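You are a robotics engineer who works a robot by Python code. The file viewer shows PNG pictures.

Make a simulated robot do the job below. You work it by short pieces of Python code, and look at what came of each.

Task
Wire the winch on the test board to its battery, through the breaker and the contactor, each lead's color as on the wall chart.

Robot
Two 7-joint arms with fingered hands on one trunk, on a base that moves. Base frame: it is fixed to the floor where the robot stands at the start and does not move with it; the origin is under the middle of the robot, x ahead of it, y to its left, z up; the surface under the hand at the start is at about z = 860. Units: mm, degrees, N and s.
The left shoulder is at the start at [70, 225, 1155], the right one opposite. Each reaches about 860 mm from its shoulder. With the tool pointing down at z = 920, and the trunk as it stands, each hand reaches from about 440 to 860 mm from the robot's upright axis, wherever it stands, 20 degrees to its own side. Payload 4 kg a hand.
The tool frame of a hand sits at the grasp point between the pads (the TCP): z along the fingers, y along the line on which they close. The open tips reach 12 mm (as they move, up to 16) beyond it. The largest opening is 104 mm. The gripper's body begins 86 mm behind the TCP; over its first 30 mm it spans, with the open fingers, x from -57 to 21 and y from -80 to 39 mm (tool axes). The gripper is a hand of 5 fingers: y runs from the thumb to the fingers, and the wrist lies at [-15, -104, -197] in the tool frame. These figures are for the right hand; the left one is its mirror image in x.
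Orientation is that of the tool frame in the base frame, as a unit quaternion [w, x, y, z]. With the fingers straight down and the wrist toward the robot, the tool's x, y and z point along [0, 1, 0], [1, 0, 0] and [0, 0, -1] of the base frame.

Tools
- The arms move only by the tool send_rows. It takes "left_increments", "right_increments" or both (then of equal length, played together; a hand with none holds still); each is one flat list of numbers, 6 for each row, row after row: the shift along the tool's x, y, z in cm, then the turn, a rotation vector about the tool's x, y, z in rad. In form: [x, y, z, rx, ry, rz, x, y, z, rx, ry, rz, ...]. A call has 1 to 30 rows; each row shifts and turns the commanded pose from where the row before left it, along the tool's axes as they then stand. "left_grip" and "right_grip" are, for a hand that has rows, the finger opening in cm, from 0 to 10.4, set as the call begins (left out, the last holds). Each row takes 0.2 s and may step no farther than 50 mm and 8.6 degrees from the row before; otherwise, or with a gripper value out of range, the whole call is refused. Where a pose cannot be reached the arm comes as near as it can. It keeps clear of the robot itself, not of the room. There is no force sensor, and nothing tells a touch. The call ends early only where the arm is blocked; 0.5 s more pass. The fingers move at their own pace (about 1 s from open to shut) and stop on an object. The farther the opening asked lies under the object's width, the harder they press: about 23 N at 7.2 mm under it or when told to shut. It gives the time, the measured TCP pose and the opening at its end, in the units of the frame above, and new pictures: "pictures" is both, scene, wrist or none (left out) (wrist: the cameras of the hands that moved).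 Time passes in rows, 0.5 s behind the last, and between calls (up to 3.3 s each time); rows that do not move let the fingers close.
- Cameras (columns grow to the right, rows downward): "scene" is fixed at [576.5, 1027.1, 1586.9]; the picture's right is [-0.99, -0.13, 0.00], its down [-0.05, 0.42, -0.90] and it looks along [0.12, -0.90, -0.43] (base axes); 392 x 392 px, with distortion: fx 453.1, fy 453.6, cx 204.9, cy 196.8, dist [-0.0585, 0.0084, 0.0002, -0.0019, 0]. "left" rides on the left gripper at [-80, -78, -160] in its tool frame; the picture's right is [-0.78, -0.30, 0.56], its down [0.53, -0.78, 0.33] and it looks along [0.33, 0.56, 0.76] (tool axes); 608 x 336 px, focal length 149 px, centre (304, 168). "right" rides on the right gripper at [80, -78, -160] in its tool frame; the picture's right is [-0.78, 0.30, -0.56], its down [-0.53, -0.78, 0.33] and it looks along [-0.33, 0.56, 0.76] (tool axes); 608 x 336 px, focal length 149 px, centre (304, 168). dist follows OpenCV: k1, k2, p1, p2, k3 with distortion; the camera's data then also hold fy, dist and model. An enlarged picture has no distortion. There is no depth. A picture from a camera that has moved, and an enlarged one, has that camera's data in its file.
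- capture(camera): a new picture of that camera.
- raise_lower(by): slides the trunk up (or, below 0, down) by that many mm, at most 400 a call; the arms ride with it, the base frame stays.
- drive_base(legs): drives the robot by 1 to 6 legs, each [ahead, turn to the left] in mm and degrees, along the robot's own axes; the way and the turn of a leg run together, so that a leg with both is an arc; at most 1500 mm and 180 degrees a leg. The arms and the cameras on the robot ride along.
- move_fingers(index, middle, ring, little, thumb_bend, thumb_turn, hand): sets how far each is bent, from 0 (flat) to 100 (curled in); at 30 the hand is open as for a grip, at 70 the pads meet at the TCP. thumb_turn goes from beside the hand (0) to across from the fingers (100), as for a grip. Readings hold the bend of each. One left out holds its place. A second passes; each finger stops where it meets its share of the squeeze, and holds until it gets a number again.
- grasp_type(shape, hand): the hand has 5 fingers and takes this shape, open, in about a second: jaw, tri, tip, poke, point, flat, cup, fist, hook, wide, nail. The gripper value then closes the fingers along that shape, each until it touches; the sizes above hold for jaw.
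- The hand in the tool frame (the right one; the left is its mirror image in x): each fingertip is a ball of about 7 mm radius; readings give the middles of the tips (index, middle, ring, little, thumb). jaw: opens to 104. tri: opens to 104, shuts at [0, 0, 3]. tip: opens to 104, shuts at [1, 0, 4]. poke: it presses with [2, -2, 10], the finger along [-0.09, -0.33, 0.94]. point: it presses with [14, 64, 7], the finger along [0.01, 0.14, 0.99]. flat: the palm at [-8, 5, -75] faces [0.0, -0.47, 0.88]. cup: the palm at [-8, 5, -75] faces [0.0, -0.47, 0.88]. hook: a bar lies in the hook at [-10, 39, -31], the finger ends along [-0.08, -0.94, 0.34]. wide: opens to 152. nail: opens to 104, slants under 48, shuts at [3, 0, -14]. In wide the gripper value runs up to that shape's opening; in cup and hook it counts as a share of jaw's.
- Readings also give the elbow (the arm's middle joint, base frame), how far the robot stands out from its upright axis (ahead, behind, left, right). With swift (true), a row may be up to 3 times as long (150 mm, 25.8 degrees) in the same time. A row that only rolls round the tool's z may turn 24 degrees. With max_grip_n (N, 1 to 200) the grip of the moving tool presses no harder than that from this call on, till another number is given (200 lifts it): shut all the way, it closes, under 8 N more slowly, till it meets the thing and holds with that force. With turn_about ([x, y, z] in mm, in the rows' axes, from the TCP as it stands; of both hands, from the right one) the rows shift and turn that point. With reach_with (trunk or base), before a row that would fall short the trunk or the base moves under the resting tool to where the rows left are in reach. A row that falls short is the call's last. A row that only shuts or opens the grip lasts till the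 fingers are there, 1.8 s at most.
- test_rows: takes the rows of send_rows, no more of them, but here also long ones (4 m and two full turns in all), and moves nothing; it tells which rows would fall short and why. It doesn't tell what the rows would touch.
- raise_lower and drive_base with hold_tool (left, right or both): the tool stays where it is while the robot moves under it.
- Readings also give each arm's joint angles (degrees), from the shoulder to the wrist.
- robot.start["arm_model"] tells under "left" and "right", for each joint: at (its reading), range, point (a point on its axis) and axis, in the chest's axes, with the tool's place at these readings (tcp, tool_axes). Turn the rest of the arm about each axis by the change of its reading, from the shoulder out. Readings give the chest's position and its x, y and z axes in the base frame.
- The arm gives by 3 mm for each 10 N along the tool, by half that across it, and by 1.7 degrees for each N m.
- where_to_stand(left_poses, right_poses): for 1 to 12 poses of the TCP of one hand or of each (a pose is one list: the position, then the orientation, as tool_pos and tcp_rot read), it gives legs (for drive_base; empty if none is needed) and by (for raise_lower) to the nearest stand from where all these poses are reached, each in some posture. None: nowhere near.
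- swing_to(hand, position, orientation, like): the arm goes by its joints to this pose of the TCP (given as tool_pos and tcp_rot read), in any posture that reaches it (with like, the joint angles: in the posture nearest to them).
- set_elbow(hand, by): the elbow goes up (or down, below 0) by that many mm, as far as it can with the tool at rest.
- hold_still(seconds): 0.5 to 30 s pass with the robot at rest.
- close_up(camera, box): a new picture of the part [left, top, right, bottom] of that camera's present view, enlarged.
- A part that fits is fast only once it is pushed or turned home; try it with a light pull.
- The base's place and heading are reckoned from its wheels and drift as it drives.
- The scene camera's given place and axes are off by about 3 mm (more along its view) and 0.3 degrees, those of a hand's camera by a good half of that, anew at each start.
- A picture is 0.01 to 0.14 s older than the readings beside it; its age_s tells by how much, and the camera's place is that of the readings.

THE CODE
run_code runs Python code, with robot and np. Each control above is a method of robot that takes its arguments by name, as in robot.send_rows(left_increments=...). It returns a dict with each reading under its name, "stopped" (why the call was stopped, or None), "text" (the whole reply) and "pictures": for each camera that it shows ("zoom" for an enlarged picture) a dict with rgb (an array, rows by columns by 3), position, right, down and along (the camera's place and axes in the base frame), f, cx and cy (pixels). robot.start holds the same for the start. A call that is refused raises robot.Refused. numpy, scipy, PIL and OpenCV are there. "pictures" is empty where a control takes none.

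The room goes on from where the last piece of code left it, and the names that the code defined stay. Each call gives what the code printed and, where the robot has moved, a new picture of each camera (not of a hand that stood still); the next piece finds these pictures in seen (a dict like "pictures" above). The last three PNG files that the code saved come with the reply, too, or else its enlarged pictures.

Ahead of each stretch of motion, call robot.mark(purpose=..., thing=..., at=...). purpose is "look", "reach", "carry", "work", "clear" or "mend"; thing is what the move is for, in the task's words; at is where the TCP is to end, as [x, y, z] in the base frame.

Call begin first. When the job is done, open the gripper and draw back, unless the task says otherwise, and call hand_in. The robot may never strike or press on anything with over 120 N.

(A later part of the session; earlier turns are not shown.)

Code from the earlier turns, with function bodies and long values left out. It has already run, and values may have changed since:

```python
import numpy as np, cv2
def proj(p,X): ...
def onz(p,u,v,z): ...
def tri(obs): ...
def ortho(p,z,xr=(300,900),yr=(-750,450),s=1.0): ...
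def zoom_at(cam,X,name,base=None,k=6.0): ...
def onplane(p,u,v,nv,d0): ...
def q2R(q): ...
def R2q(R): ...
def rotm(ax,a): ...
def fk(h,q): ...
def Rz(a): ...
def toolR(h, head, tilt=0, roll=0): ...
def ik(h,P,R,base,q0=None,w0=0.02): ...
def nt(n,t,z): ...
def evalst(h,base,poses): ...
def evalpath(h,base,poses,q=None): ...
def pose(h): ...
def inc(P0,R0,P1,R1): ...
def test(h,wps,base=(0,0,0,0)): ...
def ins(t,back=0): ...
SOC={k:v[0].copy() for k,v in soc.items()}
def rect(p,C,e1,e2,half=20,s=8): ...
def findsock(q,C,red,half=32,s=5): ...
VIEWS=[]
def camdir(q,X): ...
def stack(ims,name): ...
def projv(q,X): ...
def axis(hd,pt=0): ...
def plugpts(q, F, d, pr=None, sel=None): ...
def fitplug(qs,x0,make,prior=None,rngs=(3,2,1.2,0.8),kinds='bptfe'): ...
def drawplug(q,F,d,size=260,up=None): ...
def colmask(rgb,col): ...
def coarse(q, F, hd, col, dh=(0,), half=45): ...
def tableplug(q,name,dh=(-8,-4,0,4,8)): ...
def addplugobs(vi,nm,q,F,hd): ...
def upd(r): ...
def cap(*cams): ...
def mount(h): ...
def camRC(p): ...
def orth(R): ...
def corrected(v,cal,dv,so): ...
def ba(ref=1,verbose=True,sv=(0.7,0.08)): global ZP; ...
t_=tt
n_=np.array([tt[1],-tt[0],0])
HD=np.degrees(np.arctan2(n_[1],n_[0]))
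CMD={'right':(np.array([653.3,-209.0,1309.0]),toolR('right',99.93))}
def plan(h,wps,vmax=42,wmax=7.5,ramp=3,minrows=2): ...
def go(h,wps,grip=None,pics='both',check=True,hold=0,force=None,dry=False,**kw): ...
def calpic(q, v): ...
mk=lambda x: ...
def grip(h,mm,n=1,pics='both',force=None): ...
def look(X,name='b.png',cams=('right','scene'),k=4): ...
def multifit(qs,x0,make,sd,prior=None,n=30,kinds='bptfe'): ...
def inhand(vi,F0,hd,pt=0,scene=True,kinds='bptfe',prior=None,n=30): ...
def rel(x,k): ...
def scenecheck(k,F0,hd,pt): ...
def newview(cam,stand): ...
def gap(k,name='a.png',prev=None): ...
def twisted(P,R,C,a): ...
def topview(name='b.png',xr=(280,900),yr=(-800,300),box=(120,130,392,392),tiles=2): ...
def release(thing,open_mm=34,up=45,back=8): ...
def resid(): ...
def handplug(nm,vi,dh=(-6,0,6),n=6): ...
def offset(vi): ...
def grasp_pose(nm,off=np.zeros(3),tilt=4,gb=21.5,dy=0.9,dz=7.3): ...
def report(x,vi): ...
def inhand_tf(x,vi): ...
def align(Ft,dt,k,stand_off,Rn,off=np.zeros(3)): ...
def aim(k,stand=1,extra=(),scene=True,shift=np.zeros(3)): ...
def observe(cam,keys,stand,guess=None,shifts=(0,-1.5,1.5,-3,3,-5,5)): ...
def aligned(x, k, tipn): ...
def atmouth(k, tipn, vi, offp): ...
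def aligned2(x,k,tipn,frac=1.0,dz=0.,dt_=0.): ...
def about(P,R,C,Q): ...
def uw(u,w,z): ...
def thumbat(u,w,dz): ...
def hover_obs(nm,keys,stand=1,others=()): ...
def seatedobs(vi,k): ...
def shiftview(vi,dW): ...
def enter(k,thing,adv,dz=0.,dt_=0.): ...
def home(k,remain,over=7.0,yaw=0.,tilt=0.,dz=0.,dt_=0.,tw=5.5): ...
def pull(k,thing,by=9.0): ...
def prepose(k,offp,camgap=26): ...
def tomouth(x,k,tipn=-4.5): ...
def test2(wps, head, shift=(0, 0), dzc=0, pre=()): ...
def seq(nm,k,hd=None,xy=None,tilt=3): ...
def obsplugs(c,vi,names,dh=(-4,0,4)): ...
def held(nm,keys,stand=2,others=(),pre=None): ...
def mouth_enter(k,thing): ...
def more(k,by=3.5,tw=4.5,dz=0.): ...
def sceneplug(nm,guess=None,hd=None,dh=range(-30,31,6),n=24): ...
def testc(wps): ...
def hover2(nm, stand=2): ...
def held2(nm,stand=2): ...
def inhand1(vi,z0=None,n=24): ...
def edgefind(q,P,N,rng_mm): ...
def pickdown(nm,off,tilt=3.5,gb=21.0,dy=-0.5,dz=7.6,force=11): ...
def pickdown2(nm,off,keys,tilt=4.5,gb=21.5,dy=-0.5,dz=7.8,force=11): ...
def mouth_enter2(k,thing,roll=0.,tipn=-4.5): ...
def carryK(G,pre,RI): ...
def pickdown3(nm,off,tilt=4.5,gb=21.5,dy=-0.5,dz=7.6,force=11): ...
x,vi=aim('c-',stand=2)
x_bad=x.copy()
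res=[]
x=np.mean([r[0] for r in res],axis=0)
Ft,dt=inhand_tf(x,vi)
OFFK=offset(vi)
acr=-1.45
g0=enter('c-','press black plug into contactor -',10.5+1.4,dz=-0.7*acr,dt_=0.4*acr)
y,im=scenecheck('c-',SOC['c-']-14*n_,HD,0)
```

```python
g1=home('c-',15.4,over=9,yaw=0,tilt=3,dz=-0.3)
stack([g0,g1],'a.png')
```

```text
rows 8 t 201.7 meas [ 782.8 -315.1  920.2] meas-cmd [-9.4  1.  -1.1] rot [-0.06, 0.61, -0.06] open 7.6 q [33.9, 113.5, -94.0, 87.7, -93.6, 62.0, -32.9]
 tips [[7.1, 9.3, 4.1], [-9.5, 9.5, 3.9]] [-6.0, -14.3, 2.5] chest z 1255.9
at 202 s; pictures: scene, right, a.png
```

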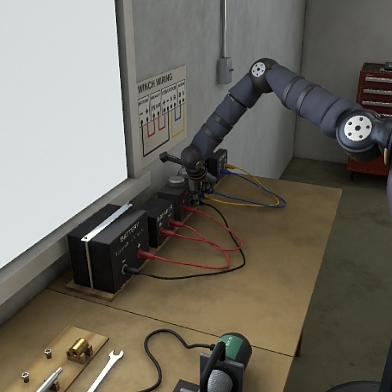

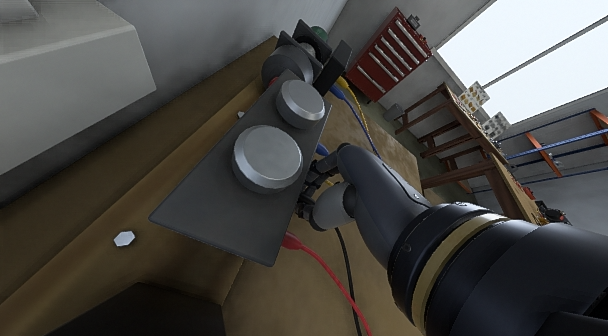

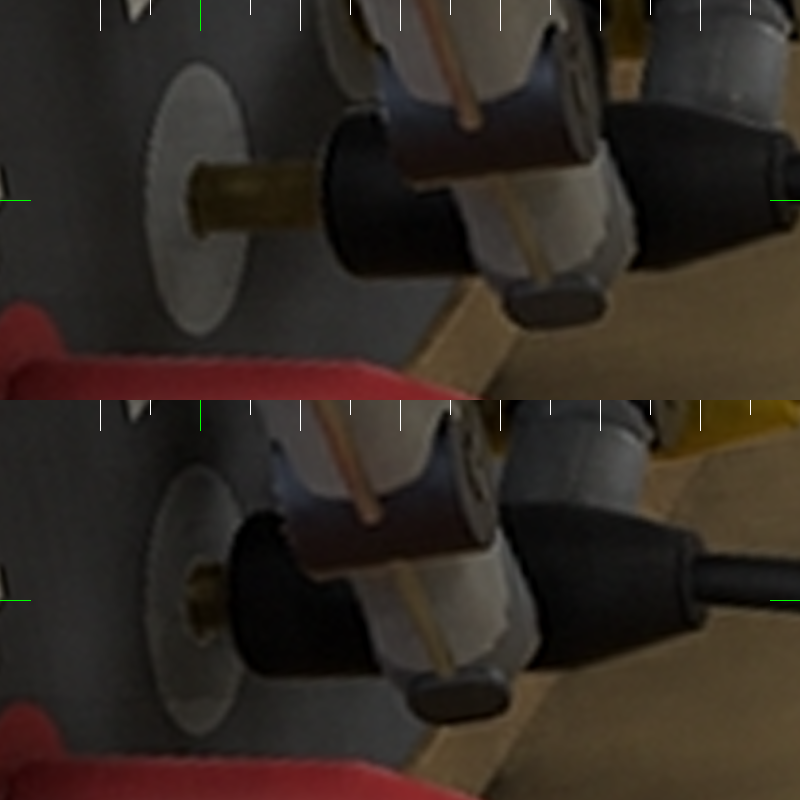

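```python
observe('right',[],2);vj=len(VIEWS)-1
print(offset(vj), CMD['right'][0], pose('right')[0])
q=zoom_at('right',SOC['c-']-25*n_,'z1')
qc=calpic(q,VIEWS[vj])
im1=drawplug(qc,SOC['c-']-5.5*n_,n_,700)
qs=calpic(zoom_at('scene',SOC['c-']-25*n_,'z2'),VIEWS[2])
im2=drawplug(qs,SOC['c-']-5.5*n_,n_,700)
stack([im1,im2],'a.png')
```

```text
[ 8.3  5.9 -0.7] [ 792.2 -316.1  921.3] [ 782.8 -315.1  920.2]
at 202 s; pictures: a.png
```

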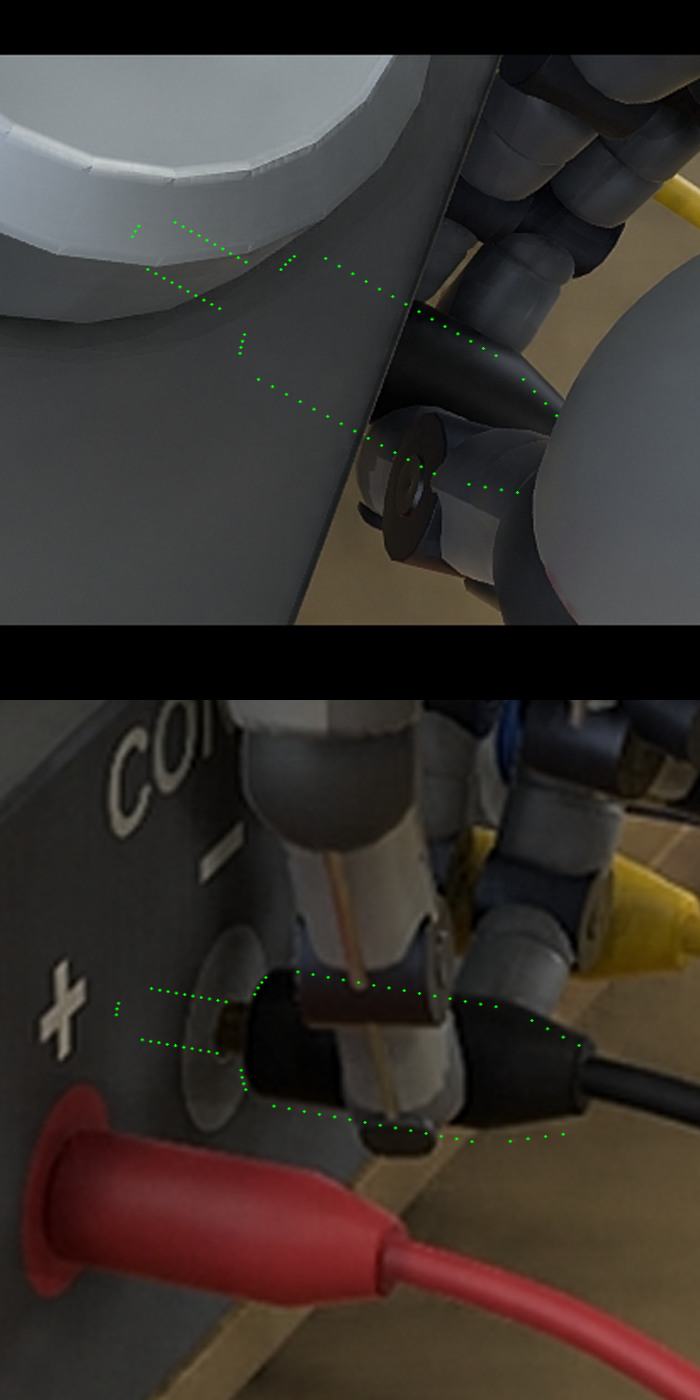

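```python
P,R=CMD['right'];Cx=SOC['c-']+(P-SOC['c-'])@n_*n_+OFFK
c=1.2*t_+np.array([0,0,-0.9])
go('right',[twisted(P+1.5*n_+c,R,Cx+c,5.0),twisted(P+2.7*n_+c,R,Cx+c,-3.0),(P+3.2*n_+c,R)],vmax=2.5,wmax=3.4,ramp=1)
g2=gap('c-');stack([g1,g2],'a.png')
```

```text
rows 6 t 203.1 meas [ 789.2 -315.7  921. ] meas-cmd [-6.4  0.1  0.6] rot [-0.06, 0.49, -0.3] open 7.6 q [33.5, 113.0, -93.5, 86.5, -93.0, 62.0, -33.4]
 tips [[7.1, 9.3, 4.1], [-9.5, 9.5, 3.9]] [-6.0, -14.3, 2.5] chest z 1255.9
at 203 s; pictures: scene, right, a.png
```

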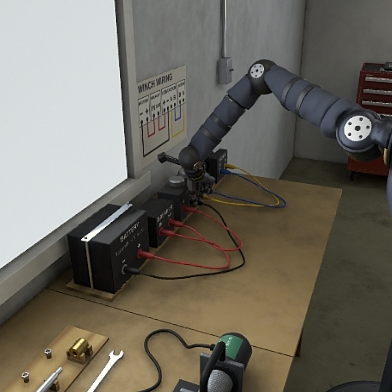

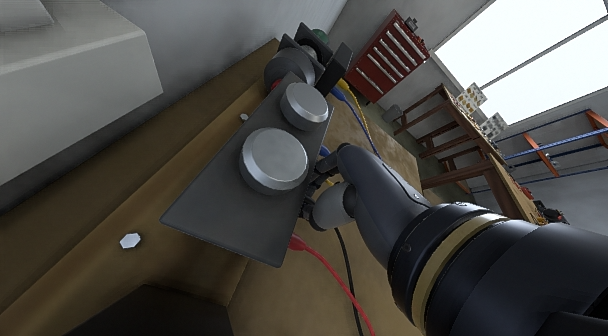

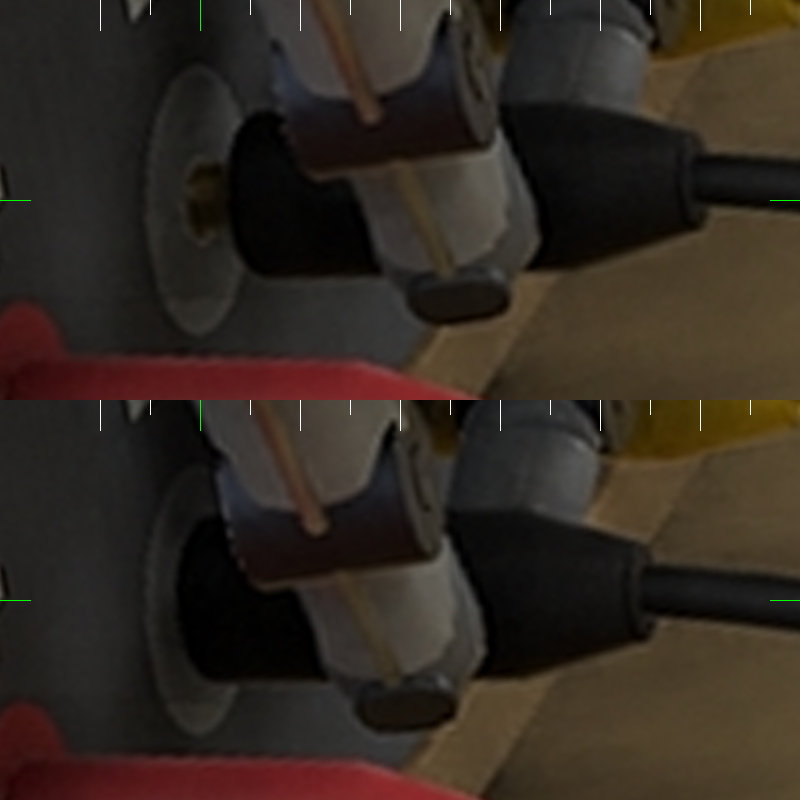

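```python
g3=pull('c-','light pull on black plug in contactor -',by=10.5);stack([g2,g3],'a.png')
```

```text
rows 4 t 204.2 meas [ 786.1 -314.6  920.6] meas-cmd [ 0.6 -1.4  0.2] rot [-0.15, -0.19, -0.07] open 7.1 q [33.2, 114.0, -93.5, 88.6, -94.0, 61.3, -31.7]
 tips [[10.1, 9.6, 4.2], [-9.5, 9.5, 3.9]] [-2.7, -13.7, 2.9] chest z 1257.1
at 204 s; pictures: scene, a.png
```

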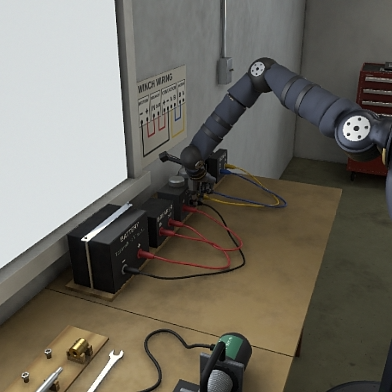

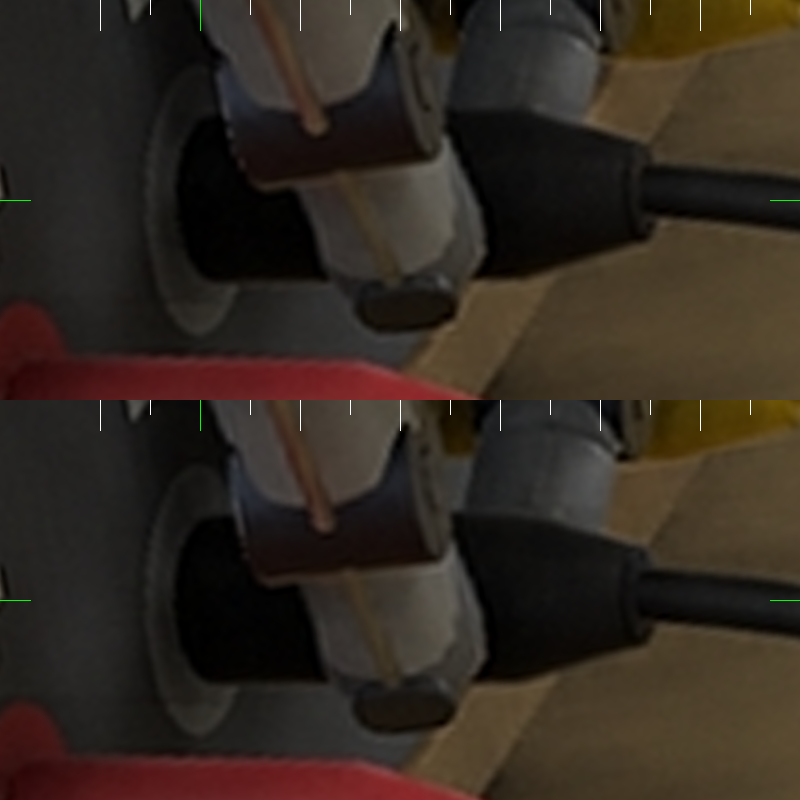

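```python
P,R=CMD['right'];E=P+[0,0,150]-150*n_
W=[(P+[0,0,18]-1.5*n_,R),(P+[0,0,50]-12*n_,R),(P+[0,0,105]-70*n_,R),(E,R)]
print(testc(W))
robot.mark(purpose='clear',thing='black plug in contactor -',at=[float(a) for a in E])
rows,end,_=plan('right',W,vmax=26,ramp=2.0)
print(len(rows),np.round(np.array(rows)[:,:3],2))
```

```text
every row is in reach
11 [[ 0.   0.  -0.8]
 [-0.1 -0.  -2.1]
 [-0.7 -0.  -2.3]
 [-1.3 -0.  -2.1]
 [-1.7 -0.  -1.8]
 [-1.8 -0.  -1.6]
 [-1.9 -0.  -1.6]
 [-1.9 -0.  -1.5]
 [-2.  -0.  -1.3]
 [-1.6 -0.  -0.9]
 [-0.5 -0.  -0.3]]
at 204 s; pictures: scene
```

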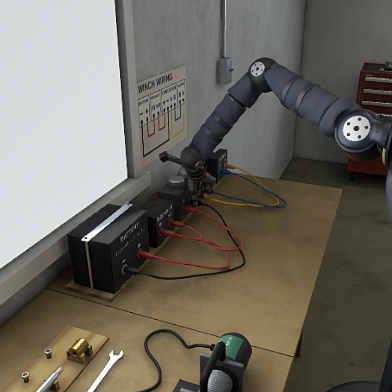

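```python
flat=[0.]*12+[a for r in rows for a in r]
r=upd(robot.send_rows(right_increments=flat,right_grip=3.0));CMD['right']=end
print(r['stopped'],r['t'],r['right_opening'],pose('right')[0],end[0])
ks=list(SOC.keys());print(ks)
ims=[]
for k in ks:
    g=gap(k);g=cv2.resize(g,(600,300));cv2.putText(g,k,(10,285),cv2.FONT_HERSHEY_SIMPLEX,0.9,(255,255,255),2);ims.append(g)
if len(ims)%2: ims.append(np.zeros_like(ims[0]))
M=np.vstack([np.hstack(ims[i:i+2]) for i in range(0,len(ims),2)])
from PIL import Image
Image.fromarray(M).save('a.png')
topview()
```

```text
None 208.3 29.1 [ 638.4 -276.  1069. ] [ 640.  -276.7 1070.4]
['bat-', 'bat+', 'in', 'out', 'c+', 'c-', 'cA', 'cB', 'mB', 'mA']
at 208 s; pictures: scene, right, a.png, b.png
```

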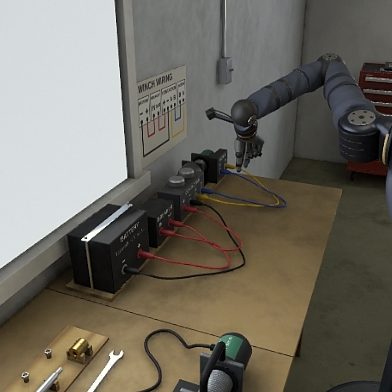

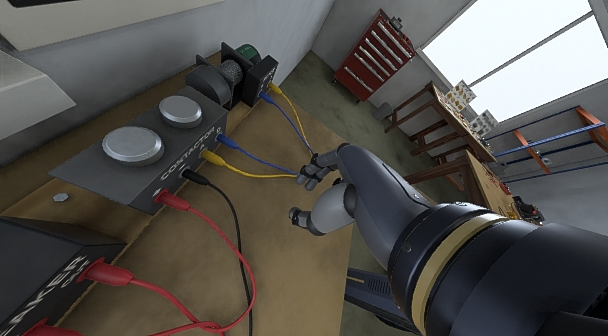

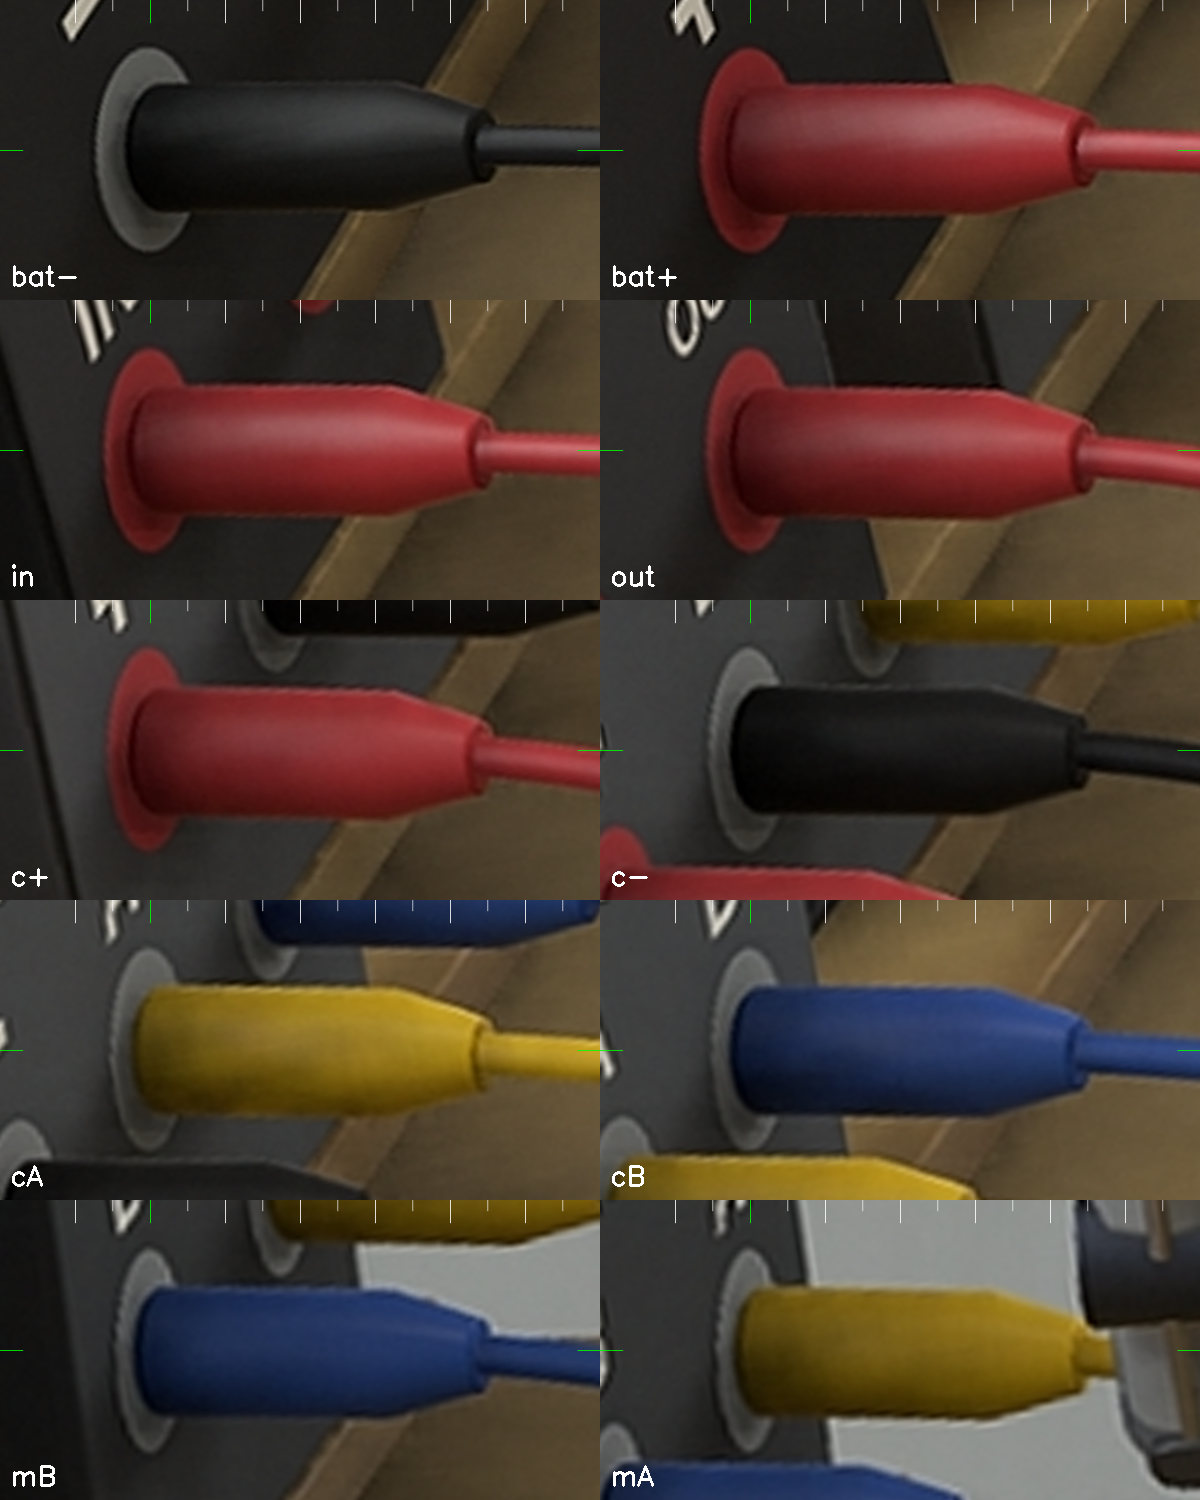

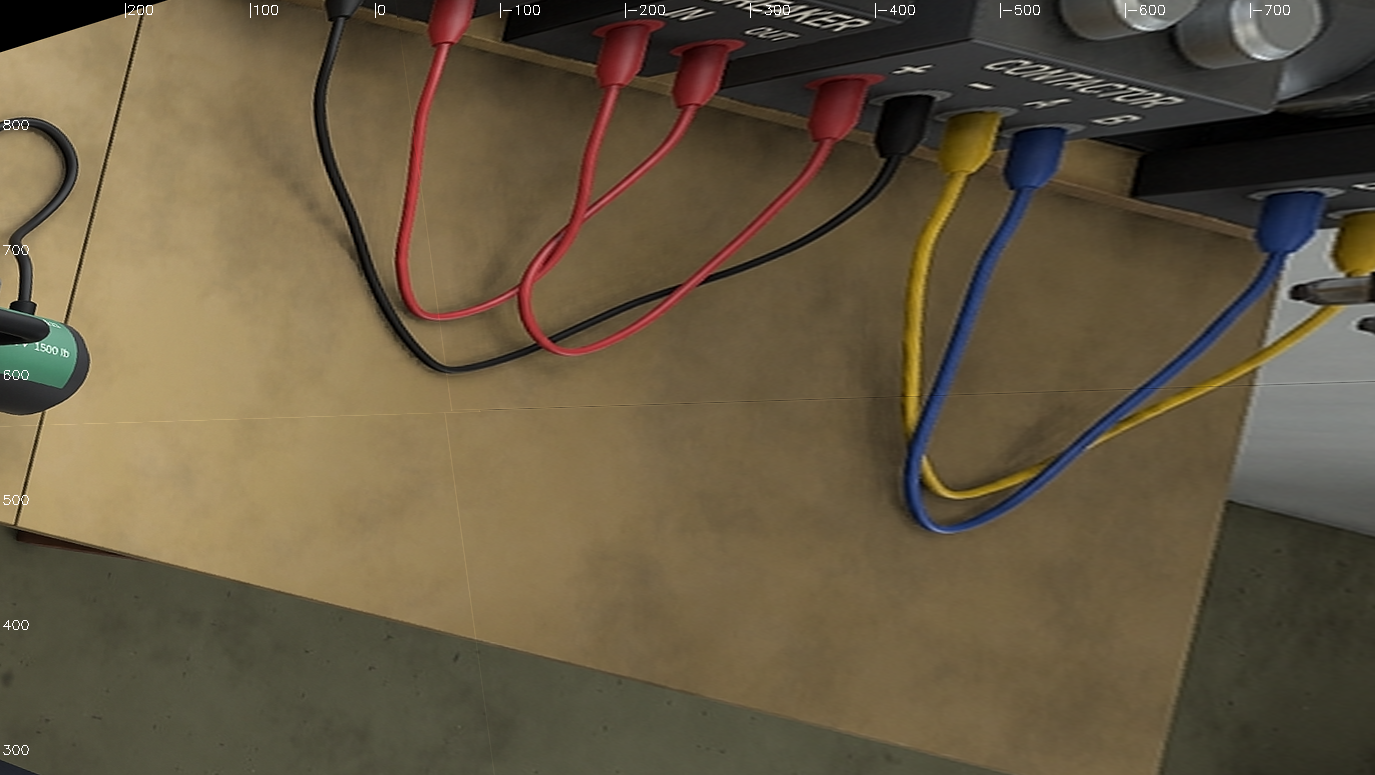

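```python
z1=robot.close_up(camera='scene',box=[125,65,205,170])['pictures']['zoom']['rgb']
z2=robot.close_up(camera='scene',box=[130,195,255,300])['pictures']['zoom']['rgb']
z3=robot.close_up(camera='scene',box=[195,232,245,272])['pictures']['zoom']['rgb']
z4=robot.close_up(camera='scene',box=[180,135,250,205])['pictures']['zoom']['rgb']
def fit(im,h=560): return cv2.resize(im,(int(im.shape[1]*h/im.shape[0]),h),interpolation=cv2.INTER_CUBIC)
stack([np.hstack([fit(z1),fit(z4)]),np.hstack([fit(z2,480),fit(z3,480)])],'a.png')
s0=robot.start['pictures']['scene']['rgb'];s1=robot.capture(camera='scene')['pictures']['scene']['rgb']
Image.fromarray(np.hstack([fit(s0,700),fit(s1,700)])).save('b.png')
```

```text
at 208 s; pictures: a.png, b.png
```

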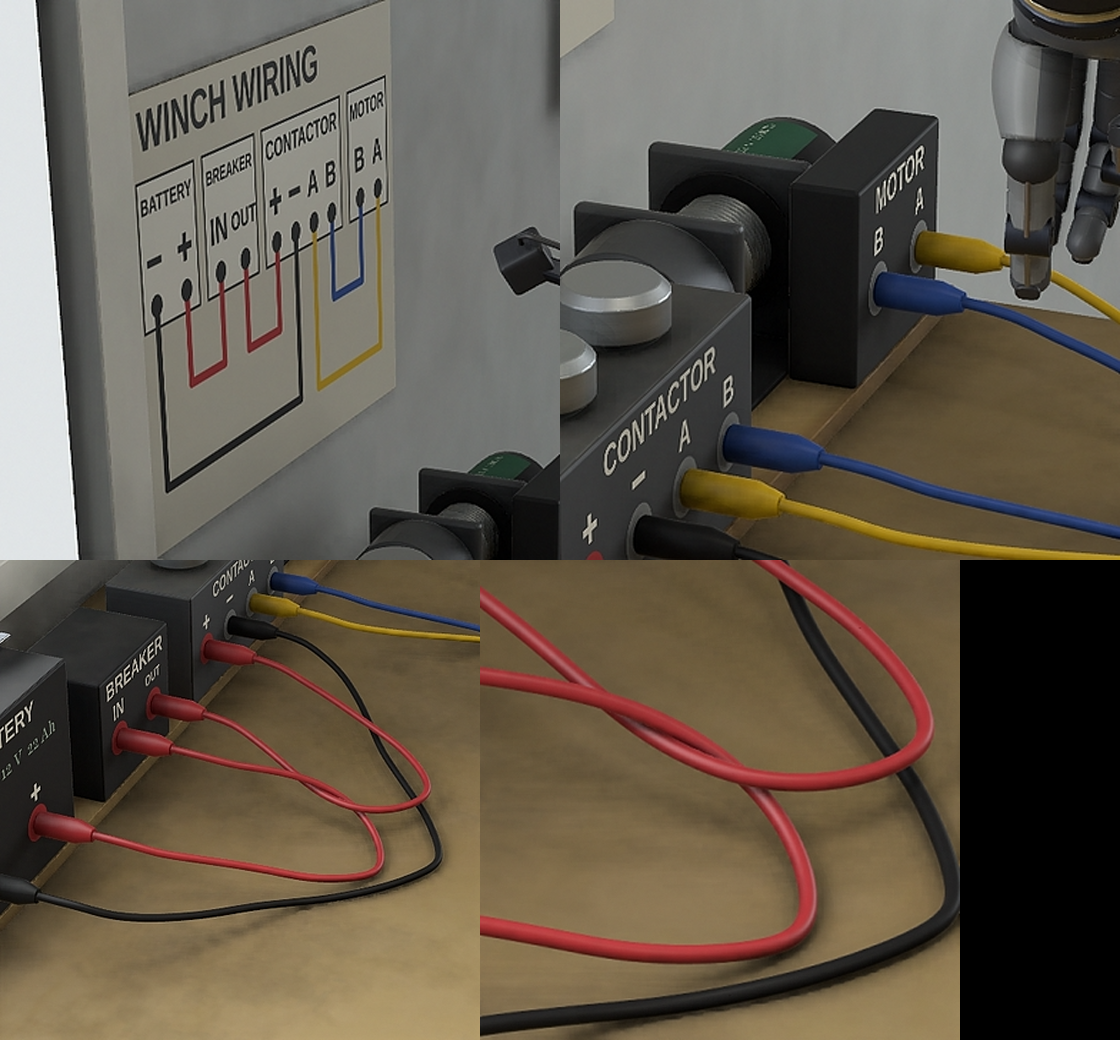

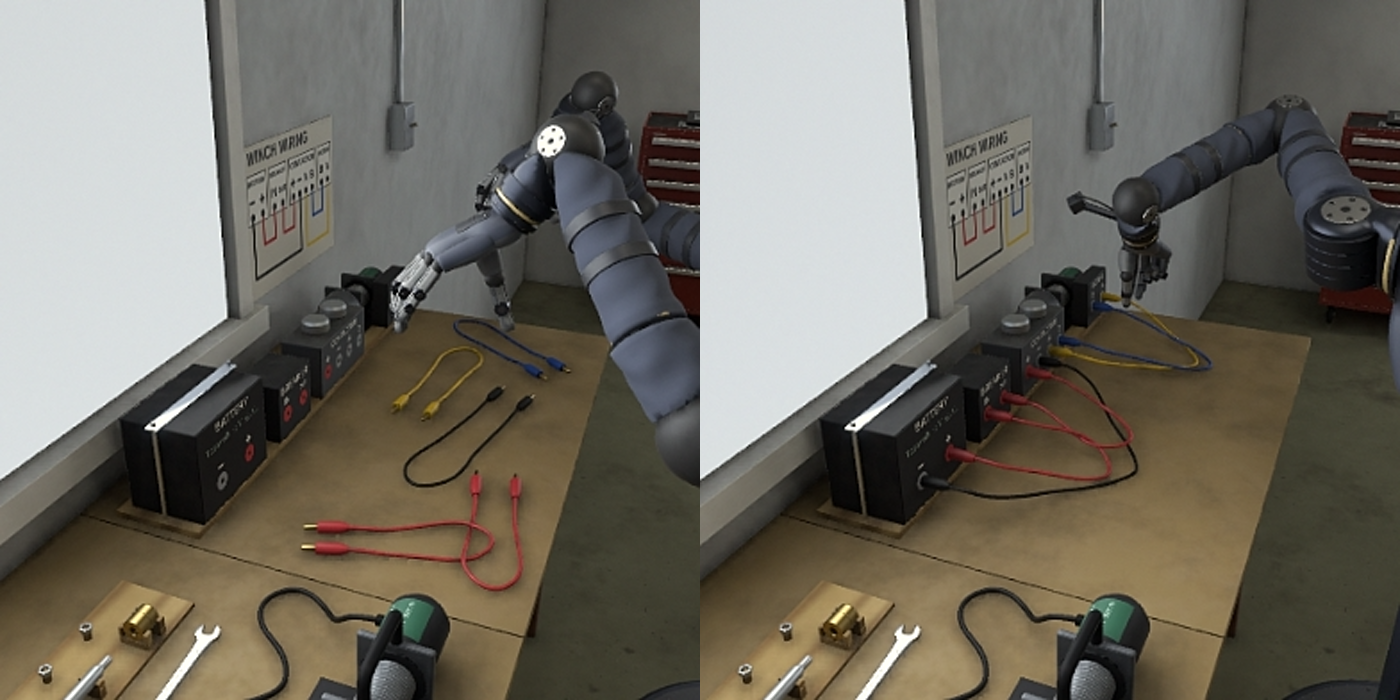

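Request:
hand_in()

```text
Handed in.
```

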